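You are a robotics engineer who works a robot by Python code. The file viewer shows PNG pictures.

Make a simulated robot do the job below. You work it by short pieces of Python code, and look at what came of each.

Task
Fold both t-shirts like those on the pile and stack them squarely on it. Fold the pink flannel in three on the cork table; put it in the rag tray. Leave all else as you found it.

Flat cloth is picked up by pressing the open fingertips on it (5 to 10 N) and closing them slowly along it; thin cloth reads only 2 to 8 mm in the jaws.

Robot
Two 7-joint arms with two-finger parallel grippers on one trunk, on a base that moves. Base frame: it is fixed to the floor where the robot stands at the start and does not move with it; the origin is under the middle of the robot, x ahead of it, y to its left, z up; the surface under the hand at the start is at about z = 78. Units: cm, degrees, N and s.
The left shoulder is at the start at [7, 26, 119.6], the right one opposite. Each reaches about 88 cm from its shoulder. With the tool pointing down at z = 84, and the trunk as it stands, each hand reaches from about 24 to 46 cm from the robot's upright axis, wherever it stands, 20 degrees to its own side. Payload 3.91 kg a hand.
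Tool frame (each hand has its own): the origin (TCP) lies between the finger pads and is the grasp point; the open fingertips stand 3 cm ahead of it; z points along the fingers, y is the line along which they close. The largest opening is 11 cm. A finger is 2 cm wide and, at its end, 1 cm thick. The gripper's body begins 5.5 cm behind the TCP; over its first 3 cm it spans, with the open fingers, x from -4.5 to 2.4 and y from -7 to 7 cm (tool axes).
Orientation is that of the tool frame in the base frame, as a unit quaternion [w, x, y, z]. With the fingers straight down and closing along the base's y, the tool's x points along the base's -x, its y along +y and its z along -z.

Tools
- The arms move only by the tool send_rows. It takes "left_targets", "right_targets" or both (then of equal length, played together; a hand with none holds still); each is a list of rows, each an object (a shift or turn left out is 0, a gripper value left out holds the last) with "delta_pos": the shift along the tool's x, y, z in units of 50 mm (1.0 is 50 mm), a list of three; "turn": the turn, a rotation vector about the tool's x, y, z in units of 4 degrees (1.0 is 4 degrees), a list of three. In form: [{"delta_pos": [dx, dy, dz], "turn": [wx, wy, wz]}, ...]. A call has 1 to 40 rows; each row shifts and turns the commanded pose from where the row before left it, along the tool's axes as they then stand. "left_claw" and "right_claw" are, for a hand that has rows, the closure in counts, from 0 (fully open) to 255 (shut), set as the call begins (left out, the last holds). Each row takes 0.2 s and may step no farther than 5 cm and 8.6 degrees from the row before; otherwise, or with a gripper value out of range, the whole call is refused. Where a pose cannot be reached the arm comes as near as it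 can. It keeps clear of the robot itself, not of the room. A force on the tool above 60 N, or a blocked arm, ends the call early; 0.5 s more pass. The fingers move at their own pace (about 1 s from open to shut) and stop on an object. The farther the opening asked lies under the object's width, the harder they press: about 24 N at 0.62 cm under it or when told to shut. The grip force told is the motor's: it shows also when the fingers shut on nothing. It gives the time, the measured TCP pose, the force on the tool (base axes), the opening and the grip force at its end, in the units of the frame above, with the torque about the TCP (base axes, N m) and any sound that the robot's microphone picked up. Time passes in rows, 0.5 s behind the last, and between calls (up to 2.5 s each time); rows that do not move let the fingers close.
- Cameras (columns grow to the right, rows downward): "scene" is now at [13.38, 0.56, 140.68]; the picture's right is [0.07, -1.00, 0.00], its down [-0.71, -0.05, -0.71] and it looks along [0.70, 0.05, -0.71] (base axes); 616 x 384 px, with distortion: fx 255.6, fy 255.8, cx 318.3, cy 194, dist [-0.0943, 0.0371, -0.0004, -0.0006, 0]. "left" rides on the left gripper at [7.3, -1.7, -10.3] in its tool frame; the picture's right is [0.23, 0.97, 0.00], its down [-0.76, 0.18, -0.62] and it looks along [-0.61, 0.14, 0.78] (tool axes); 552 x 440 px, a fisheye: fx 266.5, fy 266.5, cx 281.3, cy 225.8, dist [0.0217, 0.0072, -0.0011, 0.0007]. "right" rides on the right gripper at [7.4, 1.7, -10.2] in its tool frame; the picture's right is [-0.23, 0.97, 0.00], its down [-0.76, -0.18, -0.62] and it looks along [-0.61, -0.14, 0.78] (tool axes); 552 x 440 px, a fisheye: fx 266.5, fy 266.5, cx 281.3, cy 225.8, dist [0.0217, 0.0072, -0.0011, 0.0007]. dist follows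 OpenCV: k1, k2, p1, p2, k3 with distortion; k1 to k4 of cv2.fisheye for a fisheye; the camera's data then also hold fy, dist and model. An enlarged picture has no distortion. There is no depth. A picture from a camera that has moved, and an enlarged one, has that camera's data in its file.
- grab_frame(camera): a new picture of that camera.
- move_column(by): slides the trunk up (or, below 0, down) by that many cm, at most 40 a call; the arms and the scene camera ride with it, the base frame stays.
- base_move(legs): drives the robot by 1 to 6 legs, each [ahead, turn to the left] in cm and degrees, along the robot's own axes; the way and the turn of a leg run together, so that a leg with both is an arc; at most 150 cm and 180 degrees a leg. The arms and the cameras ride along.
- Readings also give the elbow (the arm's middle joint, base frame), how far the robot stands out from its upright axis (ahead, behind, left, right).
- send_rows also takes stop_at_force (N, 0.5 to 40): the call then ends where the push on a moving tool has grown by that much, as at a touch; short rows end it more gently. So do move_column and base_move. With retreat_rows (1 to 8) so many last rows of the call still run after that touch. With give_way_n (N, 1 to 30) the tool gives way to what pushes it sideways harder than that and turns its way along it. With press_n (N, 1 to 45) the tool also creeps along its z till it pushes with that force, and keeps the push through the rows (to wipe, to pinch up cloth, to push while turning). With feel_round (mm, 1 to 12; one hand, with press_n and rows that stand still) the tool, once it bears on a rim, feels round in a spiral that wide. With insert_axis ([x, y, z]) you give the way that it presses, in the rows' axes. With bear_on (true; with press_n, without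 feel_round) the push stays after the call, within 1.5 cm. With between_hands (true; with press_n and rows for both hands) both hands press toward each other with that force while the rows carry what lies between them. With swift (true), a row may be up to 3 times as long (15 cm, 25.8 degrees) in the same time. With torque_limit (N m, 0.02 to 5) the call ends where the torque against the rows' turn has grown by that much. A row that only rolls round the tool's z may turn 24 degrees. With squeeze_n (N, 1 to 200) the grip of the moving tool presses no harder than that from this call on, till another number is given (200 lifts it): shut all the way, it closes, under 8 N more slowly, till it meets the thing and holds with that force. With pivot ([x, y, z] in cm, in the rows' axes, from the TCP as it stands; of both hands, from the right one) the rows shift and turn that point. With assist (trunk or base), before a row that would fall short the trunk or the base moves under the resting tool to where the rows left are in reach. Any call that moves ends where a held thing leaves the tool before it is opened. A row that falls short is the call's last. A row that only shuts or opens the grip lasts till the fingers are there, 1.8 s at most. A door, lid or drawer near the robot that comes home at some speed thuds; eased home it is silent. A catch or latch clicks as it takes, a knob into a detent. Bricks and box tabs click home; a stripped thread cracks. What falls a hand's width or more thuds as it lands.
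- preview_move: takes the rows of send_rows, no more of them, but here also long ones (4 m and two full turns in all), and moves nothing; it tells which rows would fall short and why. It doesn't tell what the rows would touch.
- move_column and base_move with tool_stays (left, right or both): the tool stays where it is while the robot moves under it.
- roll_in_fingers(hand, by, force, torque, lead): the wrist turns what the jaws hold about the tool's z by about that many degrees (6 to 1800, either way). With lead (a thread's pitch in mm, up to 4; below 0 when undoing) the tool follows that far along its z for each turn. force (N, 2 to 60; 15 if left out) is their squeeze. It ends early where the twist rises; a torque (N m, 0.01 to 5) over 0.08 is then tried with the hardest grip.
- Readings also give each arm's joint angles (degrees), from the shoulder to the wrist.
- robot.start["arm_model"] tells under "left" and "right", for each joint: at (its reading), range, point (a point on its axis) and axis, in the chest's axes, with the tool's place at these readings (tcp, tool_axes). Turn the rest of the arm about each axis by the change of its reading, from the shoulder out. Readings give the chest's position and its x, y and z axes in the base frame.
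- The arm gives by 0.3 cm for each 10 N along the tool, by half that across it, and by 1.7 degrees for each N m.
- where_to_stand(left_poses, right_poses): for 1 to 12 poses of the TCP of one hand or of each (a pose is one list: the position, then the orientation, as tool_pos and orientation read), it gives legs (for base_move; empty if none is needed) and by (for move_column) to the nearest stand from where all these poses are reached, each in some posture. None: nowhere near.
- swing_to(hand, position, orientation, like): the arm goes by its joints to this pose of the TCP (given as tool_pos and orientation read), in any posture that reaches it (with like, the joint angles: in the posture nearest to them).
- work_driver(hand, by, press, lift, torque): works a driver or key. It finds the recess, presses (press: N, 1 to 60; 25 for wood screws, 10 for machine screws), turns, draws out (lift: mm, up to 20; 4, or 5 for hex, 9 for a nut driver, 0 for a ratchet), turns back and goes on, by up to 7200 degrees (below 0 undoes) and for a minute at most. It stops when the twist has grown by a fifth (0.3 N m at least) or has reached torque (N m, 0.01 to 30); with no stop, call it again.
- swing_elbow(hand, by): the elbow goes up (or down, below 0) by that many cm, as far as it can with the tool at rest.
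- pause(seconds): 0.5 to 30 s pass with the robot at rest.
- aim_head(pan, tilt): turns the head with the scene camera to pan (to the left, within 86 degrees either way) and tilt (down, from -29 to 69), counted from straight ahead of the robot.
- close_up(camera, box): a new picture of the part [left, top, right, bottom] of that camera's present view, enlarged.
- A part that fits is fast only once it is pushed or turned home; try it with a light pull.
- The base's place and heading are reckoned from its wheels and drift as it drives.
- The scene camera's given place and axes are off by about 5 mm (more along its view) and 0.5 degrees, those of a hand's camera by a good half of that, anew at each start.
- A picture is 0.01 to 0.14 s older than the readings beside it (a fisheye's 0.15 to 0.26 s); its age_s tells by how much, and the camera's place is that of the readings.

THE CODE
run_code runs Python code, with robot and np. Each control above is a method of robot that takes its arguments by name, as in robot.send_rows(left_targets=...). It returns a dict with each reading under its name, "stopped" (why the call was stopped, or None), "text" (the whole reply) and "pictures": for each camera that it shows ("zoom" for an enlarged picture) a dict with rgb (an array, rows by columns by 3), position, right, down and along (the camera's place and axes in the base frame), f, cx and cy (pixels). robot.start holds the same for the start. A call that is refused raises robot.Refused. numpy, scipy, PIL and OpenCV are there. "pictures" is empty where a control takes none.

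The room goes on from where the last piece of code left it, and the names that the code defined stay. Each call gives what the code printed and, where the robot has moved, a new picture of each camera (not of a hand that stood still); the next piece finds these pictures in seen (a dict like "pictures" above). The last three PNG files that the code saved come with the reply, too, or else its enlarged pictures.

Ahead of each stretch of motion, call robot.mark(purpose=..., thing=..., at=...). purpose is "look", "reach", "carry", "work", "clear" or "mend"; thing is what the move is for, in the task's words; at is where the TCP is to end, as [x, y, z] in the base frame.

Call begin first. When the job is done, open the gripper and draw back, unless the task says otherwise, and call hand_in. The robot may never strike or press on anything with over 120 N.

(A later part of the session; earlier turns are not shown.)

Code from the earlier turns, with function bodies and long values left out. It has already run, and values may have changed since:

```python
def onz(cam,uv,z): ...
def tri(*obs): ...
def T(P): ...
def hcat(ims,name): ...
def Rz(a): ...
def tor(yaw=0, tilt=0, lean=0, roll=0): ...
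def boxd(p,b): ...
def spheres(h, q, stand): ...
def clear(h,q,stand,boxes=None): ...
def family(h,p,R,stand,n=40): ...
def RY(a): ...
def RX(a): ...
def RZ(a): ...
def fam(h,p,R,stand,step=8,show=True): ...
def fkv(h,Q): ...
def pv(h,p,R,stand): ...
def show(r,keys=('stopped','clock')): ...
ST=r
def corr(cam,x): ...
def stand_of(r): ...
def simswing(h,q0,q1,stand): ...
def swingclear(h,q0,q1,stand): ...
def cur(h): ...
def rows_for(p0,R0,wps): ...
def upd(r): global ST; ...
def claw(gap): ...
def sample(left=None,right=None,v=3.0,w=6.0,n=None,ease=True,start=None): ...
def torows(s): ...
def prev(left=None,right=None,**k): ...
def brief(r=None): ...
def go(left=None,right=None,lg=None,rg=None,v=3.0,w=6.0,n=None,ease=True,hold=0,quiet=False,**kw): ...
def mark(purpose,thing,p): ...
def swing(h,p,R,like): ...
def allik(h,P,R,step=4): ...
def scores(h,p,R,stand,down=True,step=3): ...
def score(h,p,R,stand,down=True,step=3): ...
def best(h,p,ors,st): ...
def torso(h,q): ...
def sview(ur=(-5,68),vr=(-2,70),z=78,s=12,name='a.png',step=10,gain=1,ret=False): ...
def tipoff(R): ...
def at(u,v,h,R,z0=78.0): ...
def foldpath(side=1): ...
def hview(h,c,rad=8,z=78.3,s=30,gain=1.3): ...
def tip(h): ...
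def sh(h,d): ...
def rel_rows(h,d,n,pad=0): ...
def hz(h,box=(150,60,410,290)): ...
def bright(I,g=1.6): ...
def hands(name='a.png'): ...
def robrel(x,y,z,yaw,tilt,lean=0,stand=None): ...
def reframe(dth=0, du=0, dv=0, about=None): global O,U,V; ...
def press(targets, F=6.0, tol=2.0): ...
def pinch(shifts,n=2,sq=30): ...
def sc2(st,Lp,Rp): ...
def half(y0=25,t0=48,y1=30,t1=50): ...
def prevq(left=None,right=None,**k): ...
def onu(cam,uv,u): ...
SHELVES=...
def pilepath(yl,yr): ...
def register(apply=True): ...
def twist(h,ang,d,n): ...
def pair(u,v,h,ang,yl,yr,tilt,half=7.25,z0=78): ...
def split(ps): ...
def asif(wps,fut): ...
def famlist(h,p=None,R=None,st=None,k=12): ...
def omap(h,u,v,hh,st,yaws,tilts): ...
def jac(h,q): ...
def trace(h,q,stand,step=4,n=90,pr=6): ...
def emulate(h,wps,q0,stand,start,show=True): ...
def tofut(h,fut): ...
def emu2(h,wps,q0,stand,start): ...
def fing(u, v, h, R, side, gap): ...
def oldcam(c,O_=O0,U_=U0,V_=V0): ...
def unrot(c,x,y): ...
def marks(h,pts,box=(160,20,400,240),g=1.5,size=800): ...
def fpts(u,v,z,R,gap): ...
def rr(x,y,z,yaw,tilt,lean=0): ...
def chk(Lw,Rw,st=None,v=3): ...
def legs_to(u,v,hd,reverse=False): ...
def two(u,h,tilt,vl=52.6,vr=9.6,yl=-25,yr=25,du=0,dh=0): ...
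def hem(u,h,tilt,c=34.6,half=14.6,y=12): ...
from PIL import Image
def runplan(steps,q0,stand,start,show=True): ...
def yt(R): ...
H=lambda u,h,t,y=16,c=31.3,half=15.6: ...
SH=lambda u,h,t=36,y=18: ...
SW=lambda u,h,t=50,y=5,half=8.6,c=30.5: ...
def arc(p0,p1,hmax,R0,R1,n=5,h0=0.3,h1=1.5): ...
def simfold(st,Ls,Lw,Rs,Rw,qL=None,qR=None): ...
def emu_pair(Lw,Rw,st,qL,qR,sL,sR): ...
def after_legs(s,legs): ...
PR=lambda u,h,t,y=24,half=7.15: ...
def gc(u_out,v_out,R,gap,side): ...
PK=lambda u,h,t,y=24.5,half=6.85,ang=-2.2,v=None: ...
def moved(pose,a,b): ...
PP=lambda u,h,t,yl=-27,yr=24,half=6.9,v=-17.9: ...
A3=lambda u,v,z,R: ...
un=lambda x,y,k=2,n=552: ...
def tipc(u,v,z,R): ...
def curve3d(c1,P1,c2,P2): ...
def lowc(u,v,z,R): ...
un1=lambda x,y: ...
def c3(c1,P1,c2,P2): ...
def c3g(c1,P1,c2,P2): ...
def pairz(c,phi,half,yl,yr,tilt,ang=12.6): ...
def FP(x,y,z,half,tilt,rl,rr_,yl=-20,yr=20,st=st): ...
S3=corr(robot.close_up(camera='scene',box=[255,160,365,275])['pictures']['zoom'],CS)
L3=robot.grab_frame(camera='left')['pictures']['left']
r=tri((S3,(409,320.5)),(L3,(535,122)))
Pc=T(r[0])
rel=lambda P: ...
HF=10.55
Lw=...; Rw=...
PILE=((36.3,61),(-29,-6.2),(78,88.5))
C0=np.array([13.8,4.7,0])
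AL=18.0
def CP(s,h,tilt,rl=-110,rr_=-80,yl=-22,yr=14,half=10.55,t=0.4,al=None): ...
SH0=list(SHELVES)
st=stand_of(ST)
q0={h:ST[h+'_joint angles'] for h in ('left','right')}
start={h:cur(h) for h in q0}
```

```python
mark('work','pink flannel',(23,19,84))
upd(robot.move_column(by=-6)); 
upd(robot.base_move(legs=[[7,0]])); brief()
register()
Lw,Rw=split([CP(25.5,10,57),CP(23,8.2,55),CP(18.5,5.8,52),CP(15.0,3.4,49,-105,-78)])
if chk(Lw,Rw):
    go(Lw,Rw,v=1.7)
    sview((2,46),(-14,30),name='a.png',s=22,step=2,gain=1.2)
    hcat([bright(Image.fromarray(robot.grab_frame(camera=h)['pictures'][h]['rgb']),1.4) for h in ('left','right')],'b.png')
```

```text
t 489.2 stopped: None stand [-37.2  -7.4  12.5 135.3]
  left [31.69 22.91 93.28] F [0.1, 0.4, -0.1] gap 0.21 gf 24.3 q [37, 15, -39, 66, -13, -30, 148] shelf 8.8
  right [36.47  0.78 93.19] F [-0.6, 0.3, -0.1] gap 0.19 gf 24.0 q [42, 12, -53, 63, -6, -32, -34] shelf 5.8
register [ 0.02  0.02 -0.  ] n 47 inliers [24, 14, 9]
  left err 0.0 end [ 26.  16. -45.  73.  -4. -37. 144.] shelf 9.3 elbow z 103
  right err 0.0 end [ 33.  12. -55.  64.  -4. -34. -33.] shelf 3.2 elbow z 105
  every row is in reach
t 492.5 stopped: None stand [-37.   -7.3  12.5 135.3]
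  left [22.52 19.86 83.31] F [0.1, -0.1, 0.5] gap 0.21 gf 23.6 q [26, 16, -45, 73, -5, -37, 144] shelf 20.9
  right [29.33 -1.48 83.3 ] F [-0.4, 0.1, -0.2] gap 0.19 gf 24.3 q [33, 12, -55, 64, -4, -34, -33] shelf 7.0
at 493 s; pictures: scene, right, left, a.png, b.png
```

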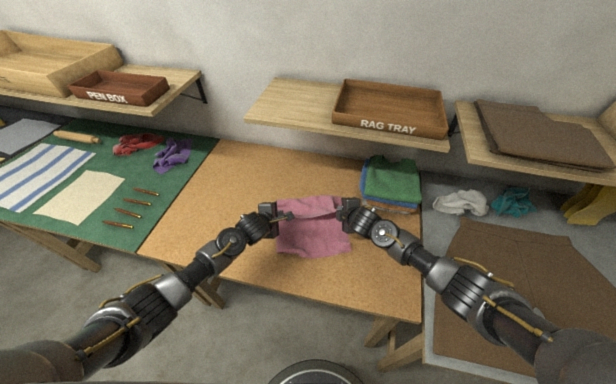

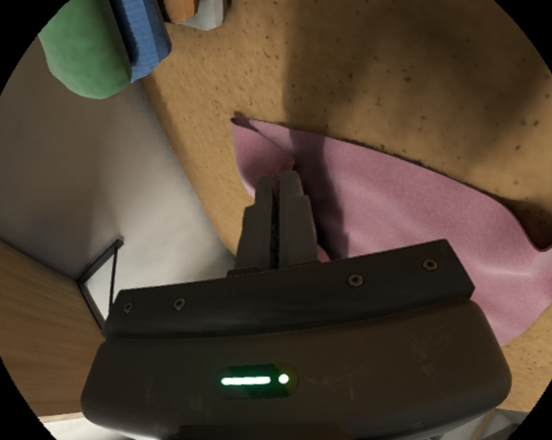

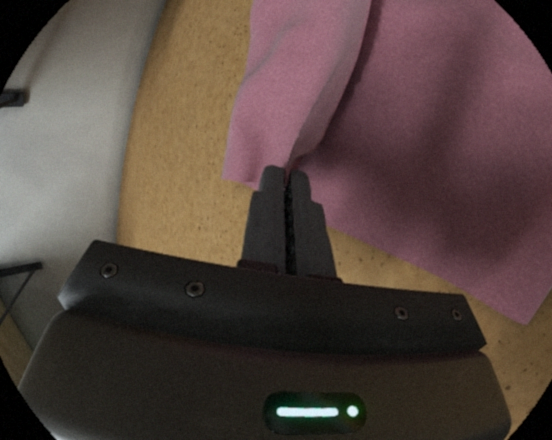

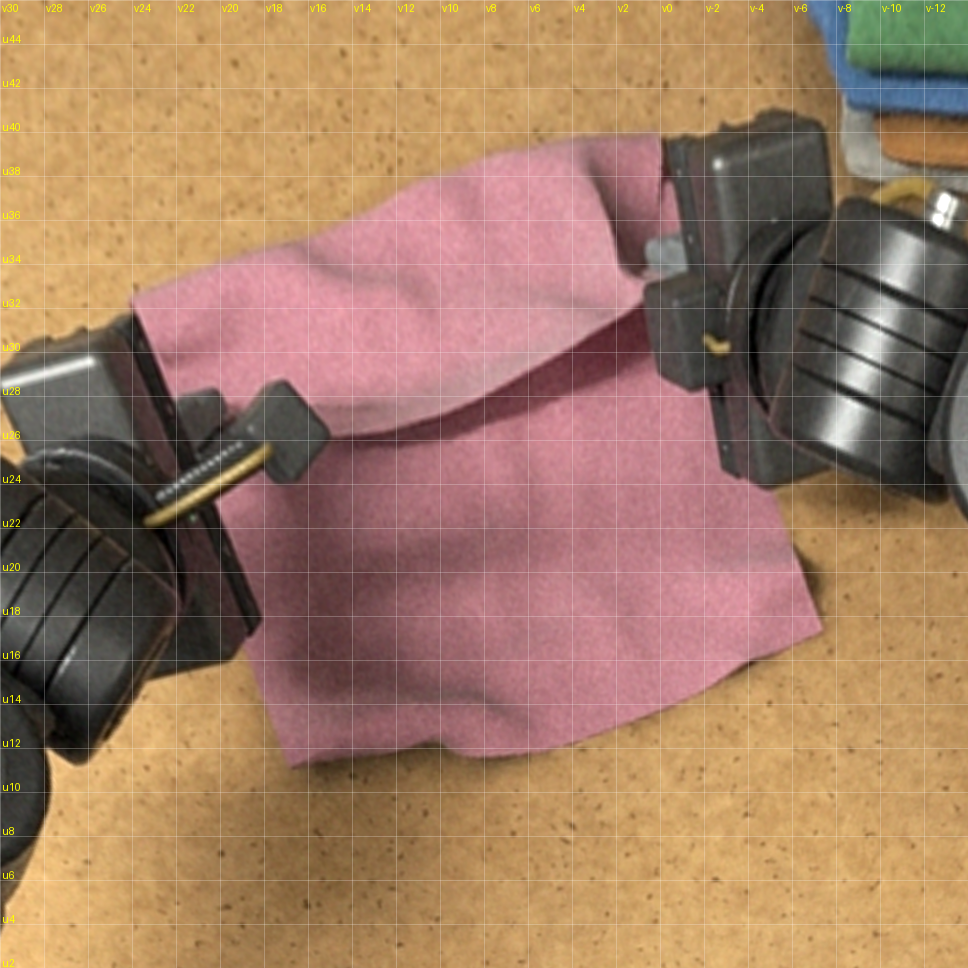

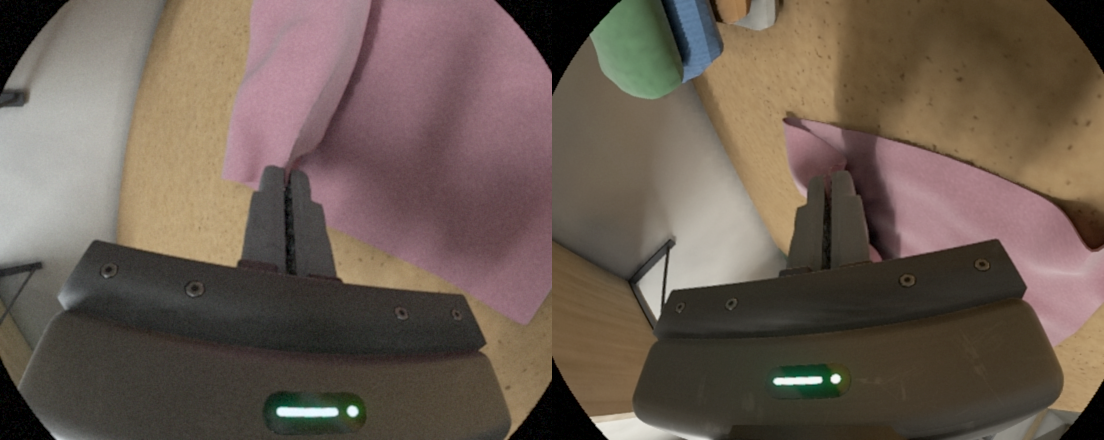

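```python
Lw,Rw=split([CP(14.8,2.4,49,-105,-78)])
go(Lw,Rw,v=0.6,ease=False,quiet=True,stop_at_force=5)
mark('clear','pink flannel',(17,23,86))
go([cur('left')],[cur('right')],lg=2.2,rg=2.2,n=2,ease=False,quiet=True)
Lw,Rw=split([CP(13.3,2.4,49,-105,-78,half=13.5),CP(11,3.5,48,-100,-75,half=15.5),CP(8,7,46,-80,-60,yl=-32,yr=24,half=16)])
if chk(Lw,Rw):
    go(Lw,Rw,v=1.8)
    sview((2,46),(-14,30),name='a.png',s=22,step=2,gain=1.2)
    hcat([bright(Image.fromarray(robot.grab_frame(camera=h)['pictures'][h]['rgb']),1.4) for h in ('left','right')],'b.png')
```

```text
left err 0.0 end [ 24.  34. -49.  94. -20. -39. 134.] shelf 22.2 elbow z 106
  right err 0.0 end [ 25.  25. -42.  87. -25. -38. -14.] shelf 6.7 elbow z 104
  every row is in reach
t 497.4 stopped: None stand [-37.1  -7.3  12.5 135.3]
  left [14.2  23.29 87.08] F [0.0, -0.1, -0.4] gap 2.21 gf 0.1 q [24, 34, -50, 95, -19, -39, 134] shelf 23.9
  right [24.61 -9.15 87.05] F [0.1, 0.1, -0.1] gap 2.21 gf 0.0 q [25, 25, -42, 87, -25, -38, -14] shelf 11.1
at 497 s; pictures: scene, right, left, a.png, b.png
```

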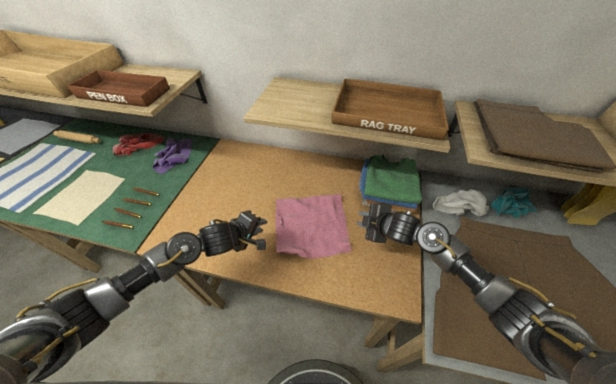

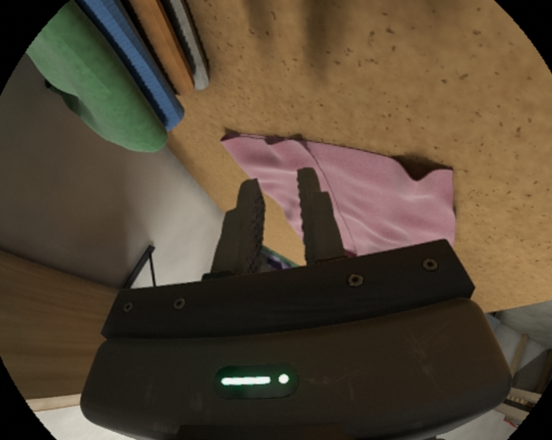

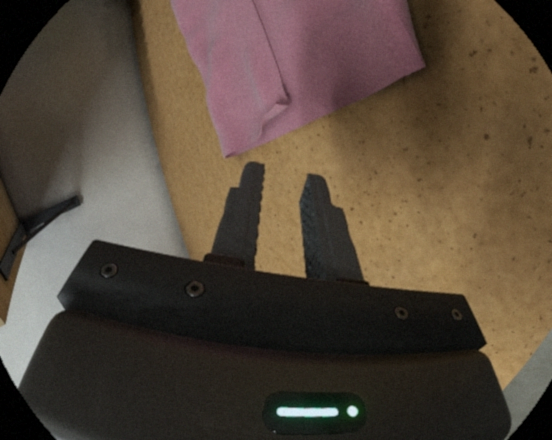

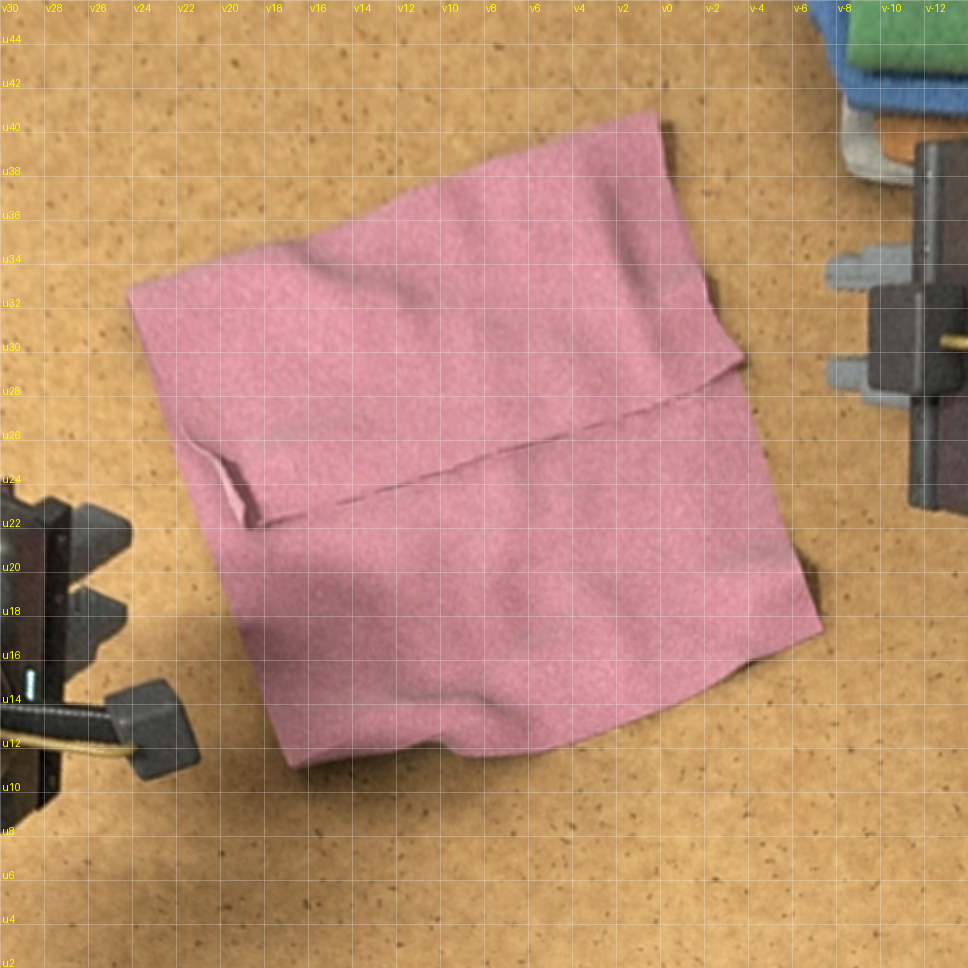

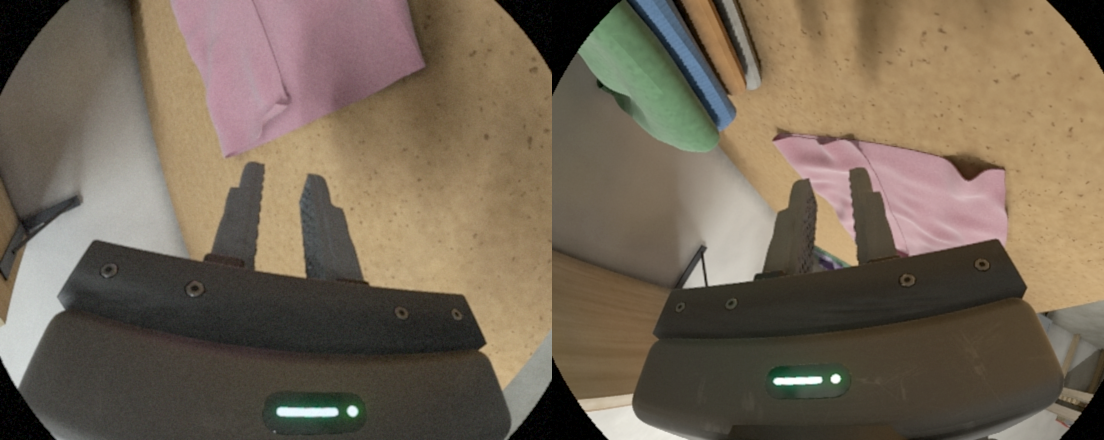

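```python
def cf(s,t): return (C0+Rz(AL)@np.array([s,t,0]))[:2]
def NP(sl,sr,h,y,tilt,dt=0,tl=10.2,tr=-10.2,yr=None):
    a=cf(sl,tl+dt); b=cf(sr,tr+dt); return at(a[0],a[1],h,tor(AL-y,tilt)),at(b[0],b[1],h,tor(AL+(y if yr is None else yr),tilt))
st=stand_of(ST); q0={h:ST[h+'_joint angles'] for h in ('left','right')}; start={h:cur(h) for h in q0}
for y0,yr0,t0 in ((85,78,28),(78,72,32)):
    DS,DT=-7.5,2.0
    arcw=[]
    for i in range(1,7):
        a=np.pi*i/6; f=(1-np.cos(a))/2
        arcw.append(NP(2.9+DS+15*f,1.7+DS+17.4*f,0.6+1.0*f+6*np.sin(a),y0+(58-y0)*f,t0+(38-t0)*f,DT,yr=yr0+(52-yr0)*f))
    runplan([('rows',[NP(1.8,0.6,3,y0,t0,yr=yr0),NP(1.8,0.6,0.2,y0,t0,yr=yr0)]),('rows',[NP(2.9+DS,1.7+DS,0.6,y0,t0,DT,yr=yr0)]),('rows',arcw+[NP(17.9+DS+4,19.1+DS+4,1.4,58,38,DT,yr=52)])],q0,st,start)
```

```text
left err 0.0 q [ 54.  25. -87.  71. -44.  -7.  44.] margin 37 shelf 23.1 torso 7.6 elbow z 114
   right err 0.0 q [ 37.  13. -37.  59. -68. -32.  12.] margin 11 shelf 9.9 torso 5.6 elbow z 107
   left err 0.0 q [ 50.  33. -87.  88. -43. -15.  48.] margin 40 shelf 24.2 torso 7.8 elbow z 114
   right err 0.0 q [ 27.  16. -36.  77. -72. -38.  22.] margin 12 shelf 10.6 torso 5.6 elbow z 104
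   left err 0.0 q [ 53.  23. -80.  54. -32.  -2.  53.] margin 38 shelf 21.0 torso 7.7 elbow z 114
   right err 0.04 q [ 53.  -1. -33.  14. -43. -15.   2.] margin 7 shelf -0.8 torso 3.2 elbow z 114
   left err 0.0 q [ 50.  28. -85.  75. -39.  -9.  47.] margin 39 shelf 24.1 torso 8.1 elbow z 113
   right err 0.0 q [ 33.  15. -35.  63. -65. -30.  15.] margin 15 shelf 10.3 torso 5.9 elbow z 106
   left err 0.0 q [ 46.  36. -85.  91. -36. -17.  50.] margin 45 shelf 26.7 torso 8.2 elbow z 113
   right err 0.0 q [ 24.  17. -34.  81. -67. -36.  23.] margin 17 shelf 11.0 torso 6.0 elbow z 103
   left err 0.0 q [ 53.  23. -80.  54. -32.  -2.  53.] margin 43 shelf 21.0 torso 7.7 elbow z 114
   right err 0.04 q [ 53.  -1. -34.  14. -43. -14.   2.] margin 11 shelf -0.8 torso 3.2 elbow z 114
at 497 s; pictures: none, as the robot has not moved
```

```python
def foldway(DS,DT,y0,yr0,t0,y1=58,yr1=52,t1=36,el=17.9,er=19.1,gl=2.9,gr=1.7):
    w=[]
    for i in range(1,7):
        a=np.pi*i/6; f=(1-np.cos(a))/2
        w.append(NP(gl+DS+(el-gl)*f,gr+DS+(er-gr)*f,0.6+1.0*f+6*np.sin(a),y0+(y1-y0)*f,t0+(t1-t0)*f,DT,yr=yr0+(yr1-yr0)*f))
    return w
for legs,DS,DT in (([[6,5.5]],-7.5,2),([[6,5.5]],-7.5,4.5),([[8,7]],-7,5),([[6,7]],-6,6)):
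    fut=after_legs(st,legs); y0,yr0,t0=82,82,30
    pre=NP(1.8,0.6,4,y0,t0,yr=yr0)
    print('==',legs,DS,DT,np.round(fut,1))
    qL,qR=emu_pair(asif([pre[0]],fut),asif([pre[1]],fut),st,q0['left'],q0['right'],start['left'],start['right'])
    q,s_,pose=runplan([('rows',[NP(1.8,0.6,0.2,y0,t0,yr=yr0),NP(2.9+DS,1.7+DS,0.6,y0,t0,DT,yr=yr0)]),('rows',foldway(DS,DT,y0,yr0,t0)+[NP(17.9+DS+4,19.1+DS+4,1.4,58,36,DT,yr=52)])],{'left':qL,'right':qR},fut,{'left':pre[0],'right':pre[1]})
    C,r=spheres('right',q['right'],fut); dd=boxd(C,PILE)-r; print('   pile',dd.min().round(1),dd.argmin(),C[dd.argmin()].round(1),'shelves',round(clear('right',q['right'],fut,SH0),1))
```

```text
== [[6, 5.5]] -7.5 2 [-31.3  -5.8  18.  135.3]
   left err 0.0 end [ 53.  27. -86.  88. -47. -15.  52.] margin 37 shelf 24.1 torso 7.9 elbow z 114
   right err 0.0 end [ 27.  26. -35.  87. -76. -30.  30.] margin 8 shelf 11.1 torso 7.8 elbow z 106
   min gap 19.9
   left err 0.0 q [ 46.  32. -88.  95. -40. -21.  49.] margin 38 shelf 23.7 torso 7.5 elbow z 112
   right err 0.0 q [ 18.  26. -37.  94. -70. -34.  28.] margin 9 shelf 9.6 torso 7.8 elbow z 103
   left err 0.0 q [ 51.  21. -81.  65. -34. -11.  55.] margin 39 shelf 20.3 torso 7.4 elbow z 113
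   right err 0.0 q [ 33.  16. -33.  62. -49. -31.  25.] margin 8 shelf -0.7 torso 6.1 elbow z 106
   pile -0.7 28 [34.2 -4.7 89.4] shelves 8.4
== [[6, 5.5]] -7.5 4.5 [-31.3  -5.8  18.  135.3]
   left err 0.0 end [ 53.  27. -86.  88. -47. -15.  52.] margin 37 shelf 24.1 torso 7.9 elbow z 114
   right err 0.0 end [ 27.  26. -35.  87. -76. -30.  30.] margin 8 shelf 11.1 torso 7.8 elbow z 106
   min gap 19.9
   left err 0.0 q [ 46.  35. -88.  96. -40. -19.  47.] margin 38 shelf 23.7 torso 7.5 elbow z 113
   right err 0.0 q [ 18.  23. -38.  94. -69. -37.  29.] margin 10 shelf 9.6 torso 7.6 elbow z 102
   left err 0.0 q [ 51.  24. -81.  66. -34.  -9.  54.] margin 40 shelf 21.0 torso 7.9 elbow z 113
   right err 0.0 q [ 33.  13. -34.  61. -47. -32.  26.] margin 8 shelf 1.4 torso 5.6 elbow z 106
   pile 1.4 28 [33.4 -2.3 89.4] shelves 9.0
== [[8, 7]] -7 5 [-29.4  -5.1  19.5 135.3]
   left err 0.0 end [ 52.  26. -86.  90. -47. -18.  52.] margin 37 shelf 24.1 torso 7.9 elbow z 114
   right err 0.0 end [ 24.  29. -35.  94. -75. -30.  33.] margin 9 shelf 11.1 torso 7.8 elbow z 105
   min gap 19.8
   left err 0.0 q [ 45.  35. -88.  98. -40. -20.  47.] margin 38 shelf 23.6 torso 7.4 elbow z 112
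   right err 0.0 q [ 16.  25. -38.  98. -68. -38.  31.] margin 11 shelf 9.5 torso 8.1 elbow z 102
   left err 0.0 q [ 50.  24. -81.  68. -34. -10.  54.] margin 39 shelf 20.7 torso 7.9 elbow z 113
   right err 0.0 q [ 30.  16. -34.  68. -47. -34.  29.] margin 9 shelf 1.8 torso 6.1 elbow z 105
   pile 1.8 28 [33.7 -1.7 89.4] shelves 8.7
== [[6, 7]] -6 6 [-31.3  -5.7  19.5 135.3]
   left err 0.0 end [ 54.  25. -86.  86. -47. -15.  51.] margin 37 shelf 24.1 torso 7.7 elbow z 114
   right err 0.0 end [ 26.  28. -35.  89. -75. -29.  31.] margin 9 shelf 11.1 torso 7.8 elbow z 106
   min gap 19.8
   left err 0.0 q [ 48.  34. -88.  92. -41. -16.  46.] margin 38 shelf 23.8 torso 7.2 elbow z 113
   right err 0.0 q [ 20.  23. -38.  92. -68. -37.  29.] margin 10 shelf 9.6 torso 7.7 elbow z 103
   left err 0.0 q [ 53.  21. -82.  59. -35.  -4.  52.] margin 39 shelf 20.2 torso 7.5 elbow z 114
   right err 0.0 q [ 35.  13. -34.  58. -46. -32.  25.] margin 9 shelf 2.7 torso 5.5 elbow z 106
   pile 2.7 28 [34.3 -0.4 89.4] shelves 8.3
at 497 s; pictures: none, as the robot has not moved
```

```python
legs=[[6,7]]; fut=after_legs(st,legs); y0,yr0,t0=82,82,30
pre=NP(1.8,0.6,3.5,y0,t0,yr=yr0,tr=-9.8)
Lw,Rw=asif([pre[0]],fut),asif([pre[1]],fut); print([(p+tipoff(R)).round(1) for p,R in Lw+Rw])
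mark('reach','pink flannel',(12.8,16.3,80.9))
if chk(Lw,Rw):
    go(Lw,Rw,lg=3.2,rg=3.2,v=2.8,w=7.5)
    upd(robot.base_move(legs=legs)); brief()
    register(); print(tip('left'),tip('right'))
    sview((0,46),(-14,30),name='a.png',s=20,step=2,gain=1.2)
    hcat([hview('left',(14,13)),hview('right',(18,-3))],'b.png'); hands('c.png')
```

```text
[array([ 8.8,  7.8, 81.5]), array([ 11.4, -12. ,  81.5])]
  left err 0.0 end [ 54.  24. -87.  85. -46. -14.  51.] shelf 24.1 elbow z 114
  right err 0.0 end [ 26.  27. -34.  88. -75. -30.  30.] shelf 11.2 elbow z 105
  every row is in reach
t 502.1 stopped: None stand [-37.1  -7.3  12.5 135.3]
  left [ 8.56  8.55 84.55] F [0.3, 1.1, -0.8] gap 3.22 gf 0.1 q [53, 24, -86, 85, -46, -14, 50] shelf 25.4
  right [ 11.51 -12.82  84.6 ] F [-0.1, 0.5, 0.0] gap 3.2 gf 0.1 q [28, 30, -41, 89, -71, -27, 32] shelf 14.1
t 503.8 stopped: None stand [-31.7  -5.9  19.5 135.3]
  left [11.82 15.47 84.72] F [0.3, 0.7, -0.7] gap 3.22 gf 0.0 q [53, 24, -86, 85, -47, -14, 51] shelf 24.0
  right [17.41 -5.41 84.69] F [-0.4, 0.6, 0.3] gap 3.2 gf 0.0 q [28, 30, -41, 89, -71, -26, 32] shelf 9.5
register [ 0.05 -0.1  -0.08] n 50 inliers [29, 8, 11]
[12.27 14.82 81.73] [17.36 -4.52 81.69]
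at 504 s; pictures: scene, right, left, a.png, b.png, c.png
```

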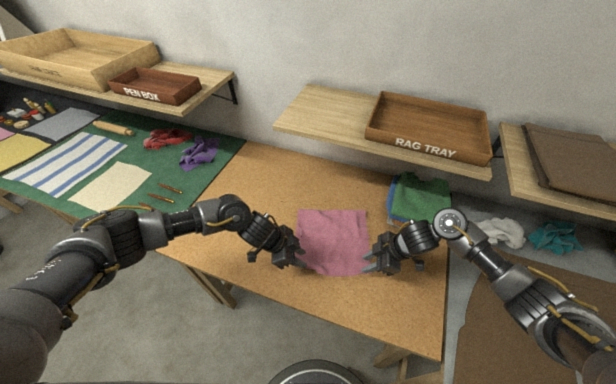

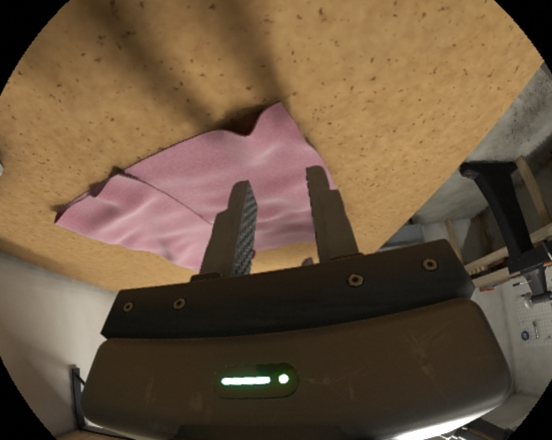

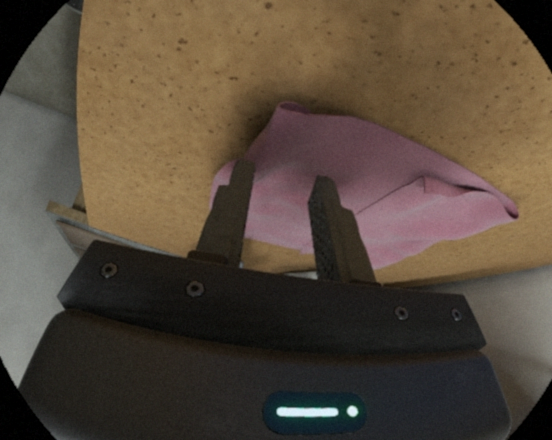

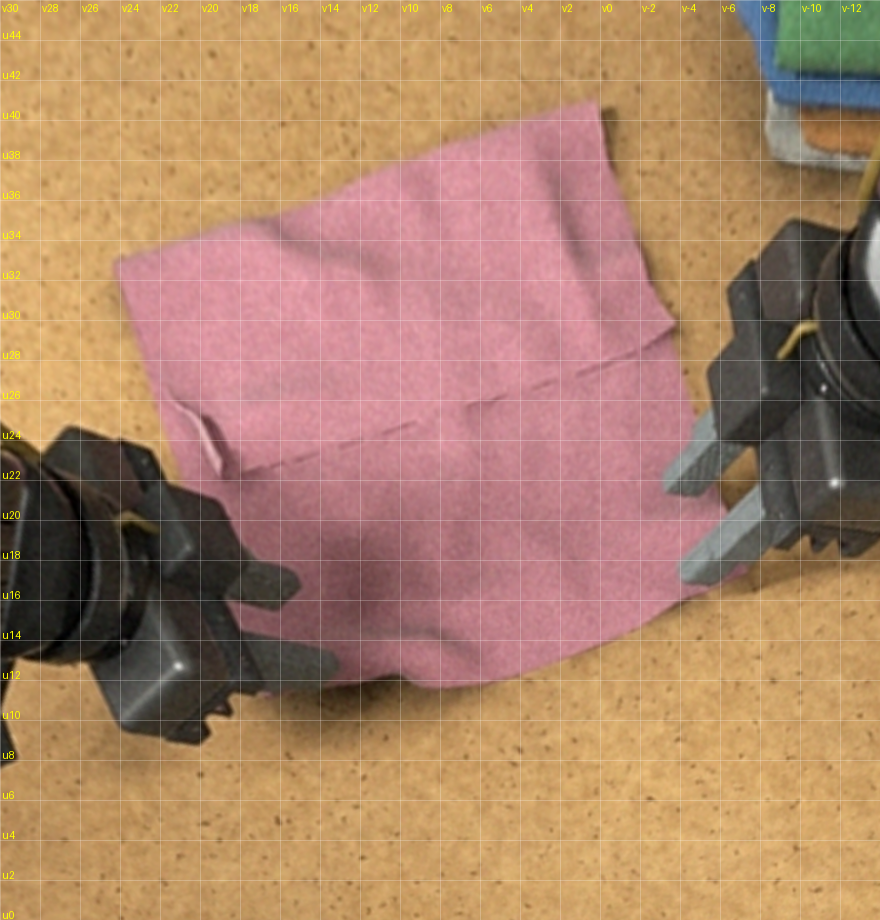

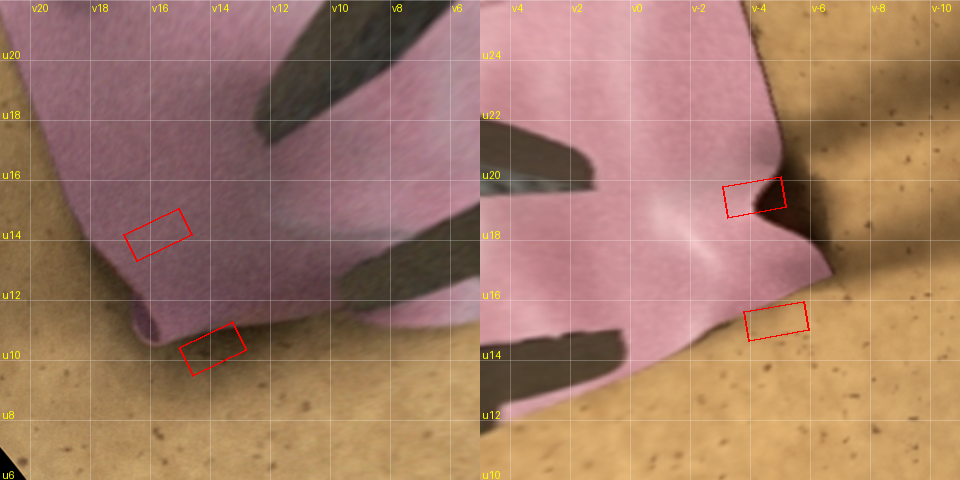

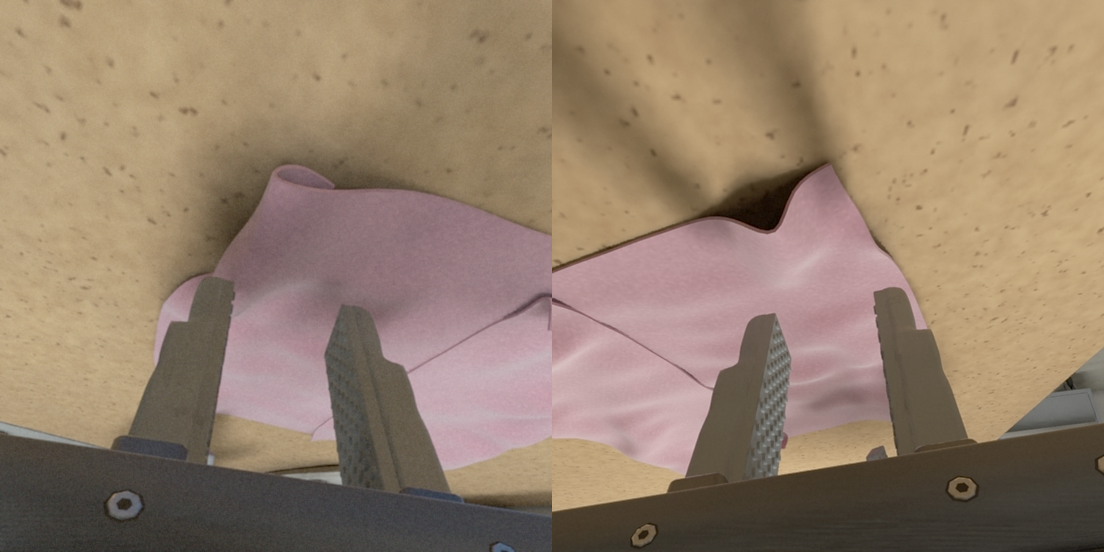

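```python
brief()
sview((-2,50),(-25,30),78.3,18,'a.png',5)
hands('b.png')
hcat([hview('left',cf(2,10)),hview('right',cf(1,-10))],'c.png')
print(tip('left'),tip('right'),cf(1.8,10.2),cf(0.6,-9.8))
```

```text
t 503.8 stopped: None stand [-31.6  -5.8  19.4 135.3]
  left [11.92 15.56 84.72] F [0.3, 0.7, -0.7] gap 3.22 gf 0.0 q [53, 24, -86, 85, -47, -14, 51] shelf 23.8
  right [17.5  -5.33 84.69] F [-0.4, 0.6, 0.3] gap 3.2 gf 0.0 q [28, 30, -41, 89, -71, -26, 32] shelf 9.5
[12.27 14.82 81.73] [17.36 -4.52 81.69] [12.36 14.96] [17.4  -4.43]
at 504 s; pictures: a.png, b.png, c.png
```

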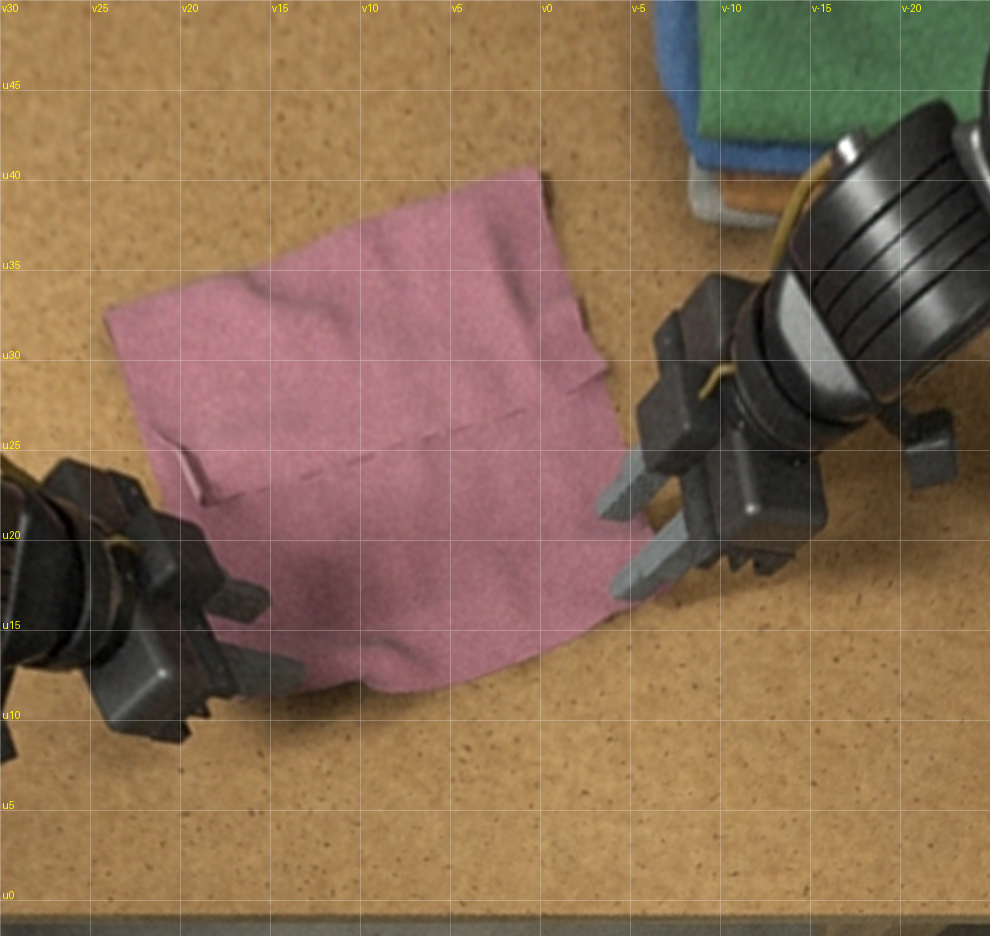

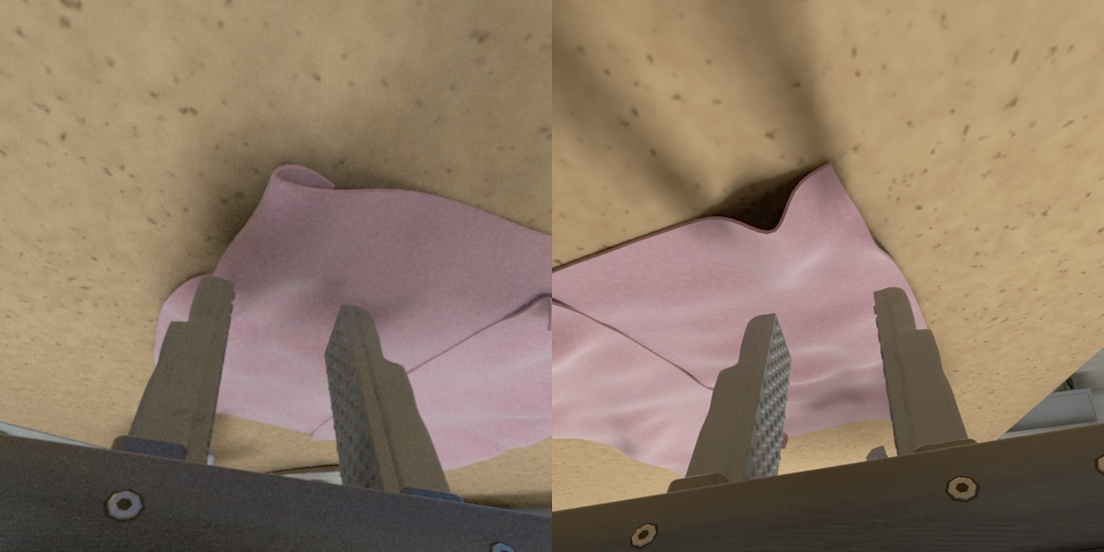

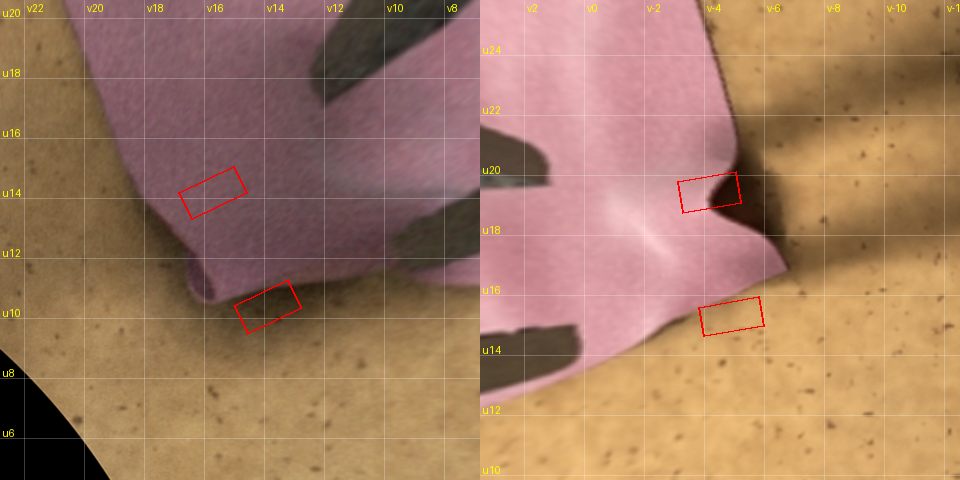

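```python
mark('reach','pink flannel',(*cf(1.8,10.2),81))
press({'left':(*cf(1.8,10.2),78.15,tor(AL-82,30)),'right':(*cf(0.6,-9.8),78.15,tor(AL+82,30))},F=5.5)
d=Rz(AL)@np.array([1.1,0,0])
pinch({'left':d,'right':d},sq=200)
hands('b.png')
```

```text
pressed {'left': ([12.47, 15.01, 78.21], [0.2, 1.4, 6.2]), 'right': ([17.52, -4.32, 78.19], [-1.2, 0.3, 7.4])}
t 506.6 stopped: None stand [-31.5  -5.7  19.4 135.3]
  left [13.01 16.05 81.22] F [-2.5, 0.6, 7.1] gap 0.29 gf 24.3 q [51, 22, -87, 76, -44, -11, 45] shelf 23.7
  right [18.56 -4.79 81.2 ] F [-1.8, 0.6, 5.6] gap 0.48 gf 4.1 q [28, 27, -42, 80, -66, -25, 23] shelf 8.8
at 507 s; pictures: scene, right, left, b.png
```

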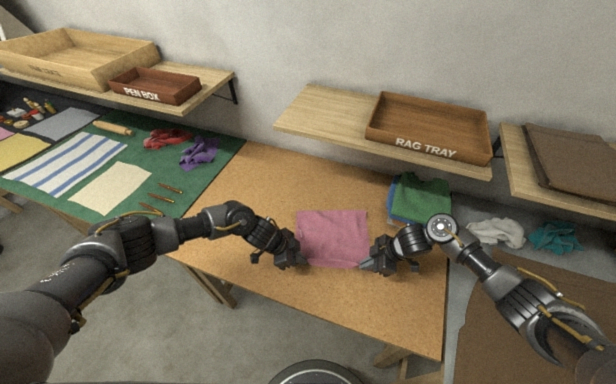

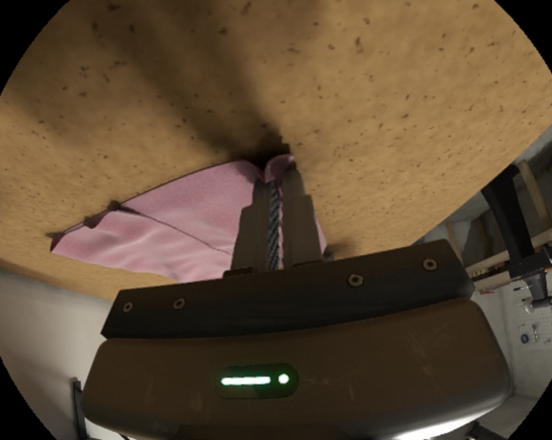

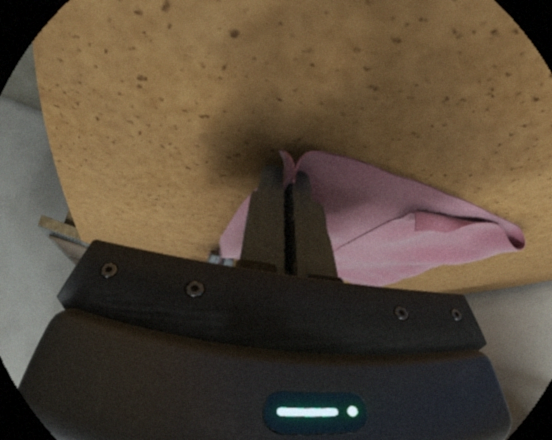

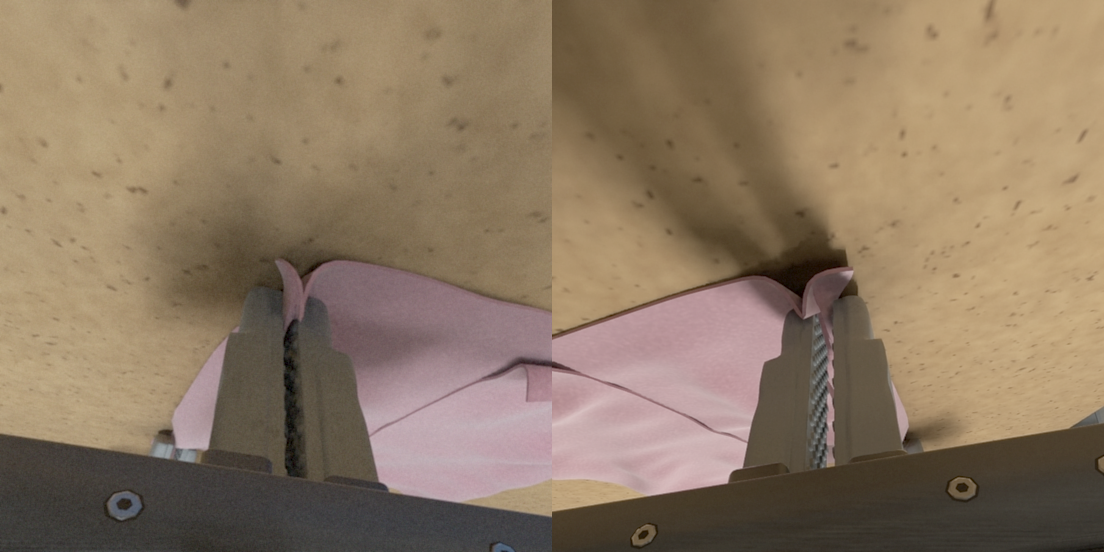

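```python
DS,DT=-8,4
l0,r0=NP(2.9+DS,1.7+DS,0.6,82,30,DT,yr=82,tr=-9.8)
def foldway(DS,DT,y0,yr0,t0,y1=58,yr1=52,t1=36,el=17.9,er=19.1,gl=2.9,gr=1.7,tr=-9.8):
    w=[]
    for i in range(1,7):
        a=np.pi*i/6; f=(1-np.cos(a))/2
        w.append(NP(gl+DS+(el-gl)*f,gr+DS+(er-gr)*f,0.6+1.0*f+6*np.sin(a),y0+(y1-y0)*f,t0+(t1-t0)*f,DT,tr=tr,yr=yr0+(yr1-yr0)*f))
    return w
fw=foldway(DS,DT,82,82,30)
Lw=[l0]+[a for a,b in fw]; Rw=[r0]+[b for a,b in fw]
print(chk(Lw,Rw))
print([ (tipc if False else (lambda x:x[0]+tipoff(x[1])))(x).round(1) for x in Lw])
print([ (x[0]+tipoff(x[1])).round(1) for x in Rw])
sview((-2,50),(-25,30),78.3,18,'a.png',5)
```

```text
left err 0.0 end [ 48.  26. -81.  75. -33. -15.  55.] shelf 21.7 elbow z 112
  right err 0.0 end [ 28.  20. -38.  76. -47. -34.  35.] shelf 4.1 elbow z 104
  every row is in reach
True
[array([ 4.6, 16.6, 78.6]), array([ 5.5, 16.9, 81.7]), array([ 8.1, 17.8, 84. ]), array([11.7, 18.9, 85.1]), array([15.3, 20.1, 84.5]), array([17.9, 21. , 82.5]), array([18.8, 21.3, 79.6])]
[array([ 9.6, -2.8, 78.6]), array([10.7, -2.4, 81.7]), array([13.7, -1.4, 84. ]), array([17.9, -0.1, 85.1]), array([22. ,  1.3, 84.5]), array([25. ,  2.3, 82.5]), array([26.1,  2.6, 79.6])]
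at 507 s; pictures: scene, a.png
```

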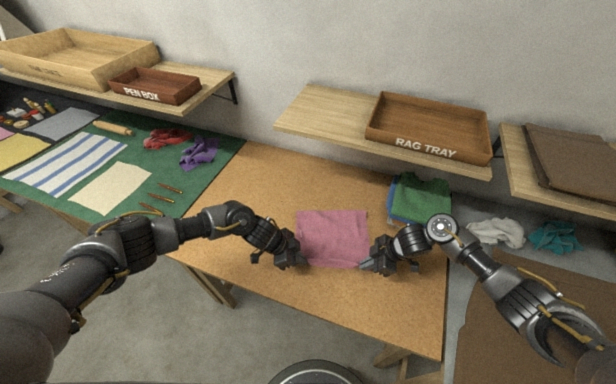

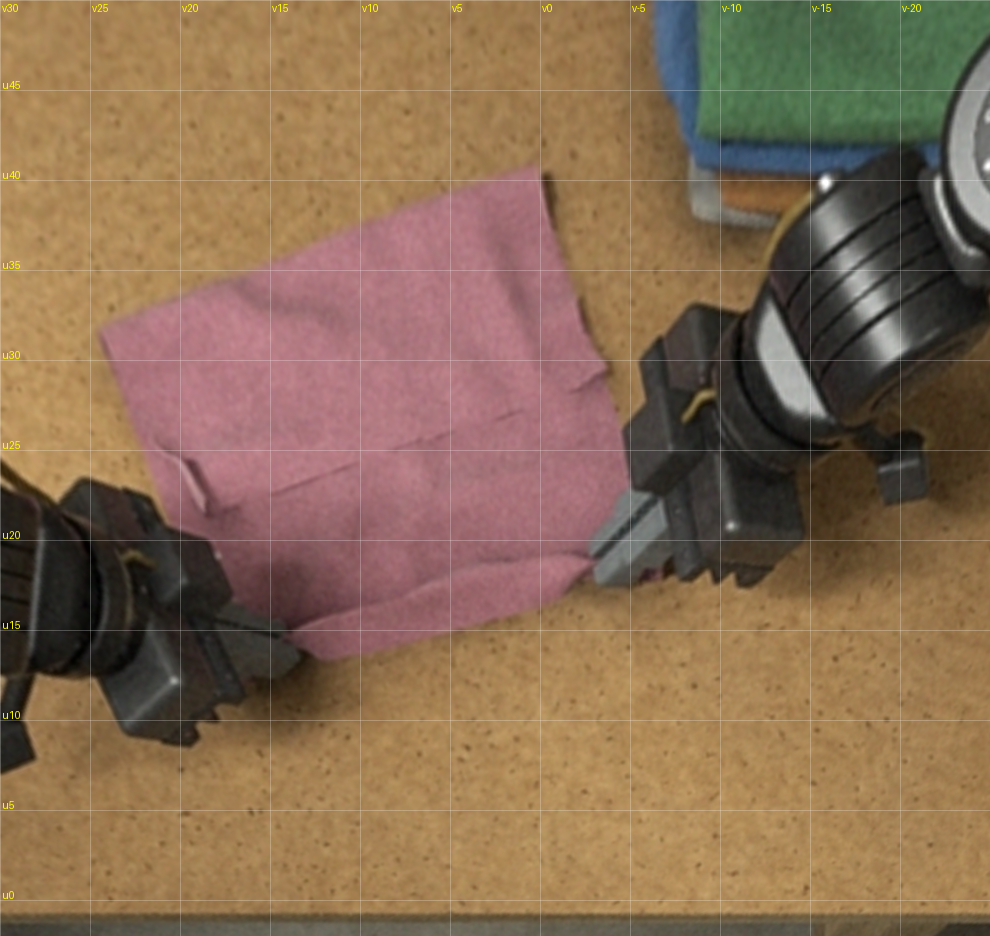

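```python
mark('work','pink flannel',l0[0])
go([l0],[r0],v=1.6,w=5)
sview((-4,48),(-22,33),78.3,18,'a.png',5)
hands('b.png')
```

```text
t 508.4 stopped: None stand [-31.4  -5.6  19.4 135.2]
  left [ 4.36 17.39 81.36] F [0.5, -0.1, -0.3] gap 0.27 gf 23.5 q [46, 32, -88, 95, -40, -20, 47] shelf 31.5
  right [ 9.92 -3.48 81.34] F [-0.2, 1.4, -0.3] gap 0.26 gf 23.8 q [20, 28, -44, 96, -64, -34, 32] shelf 17.5
at 508 s; pictures: scene, right, left, a.png, b.png
```

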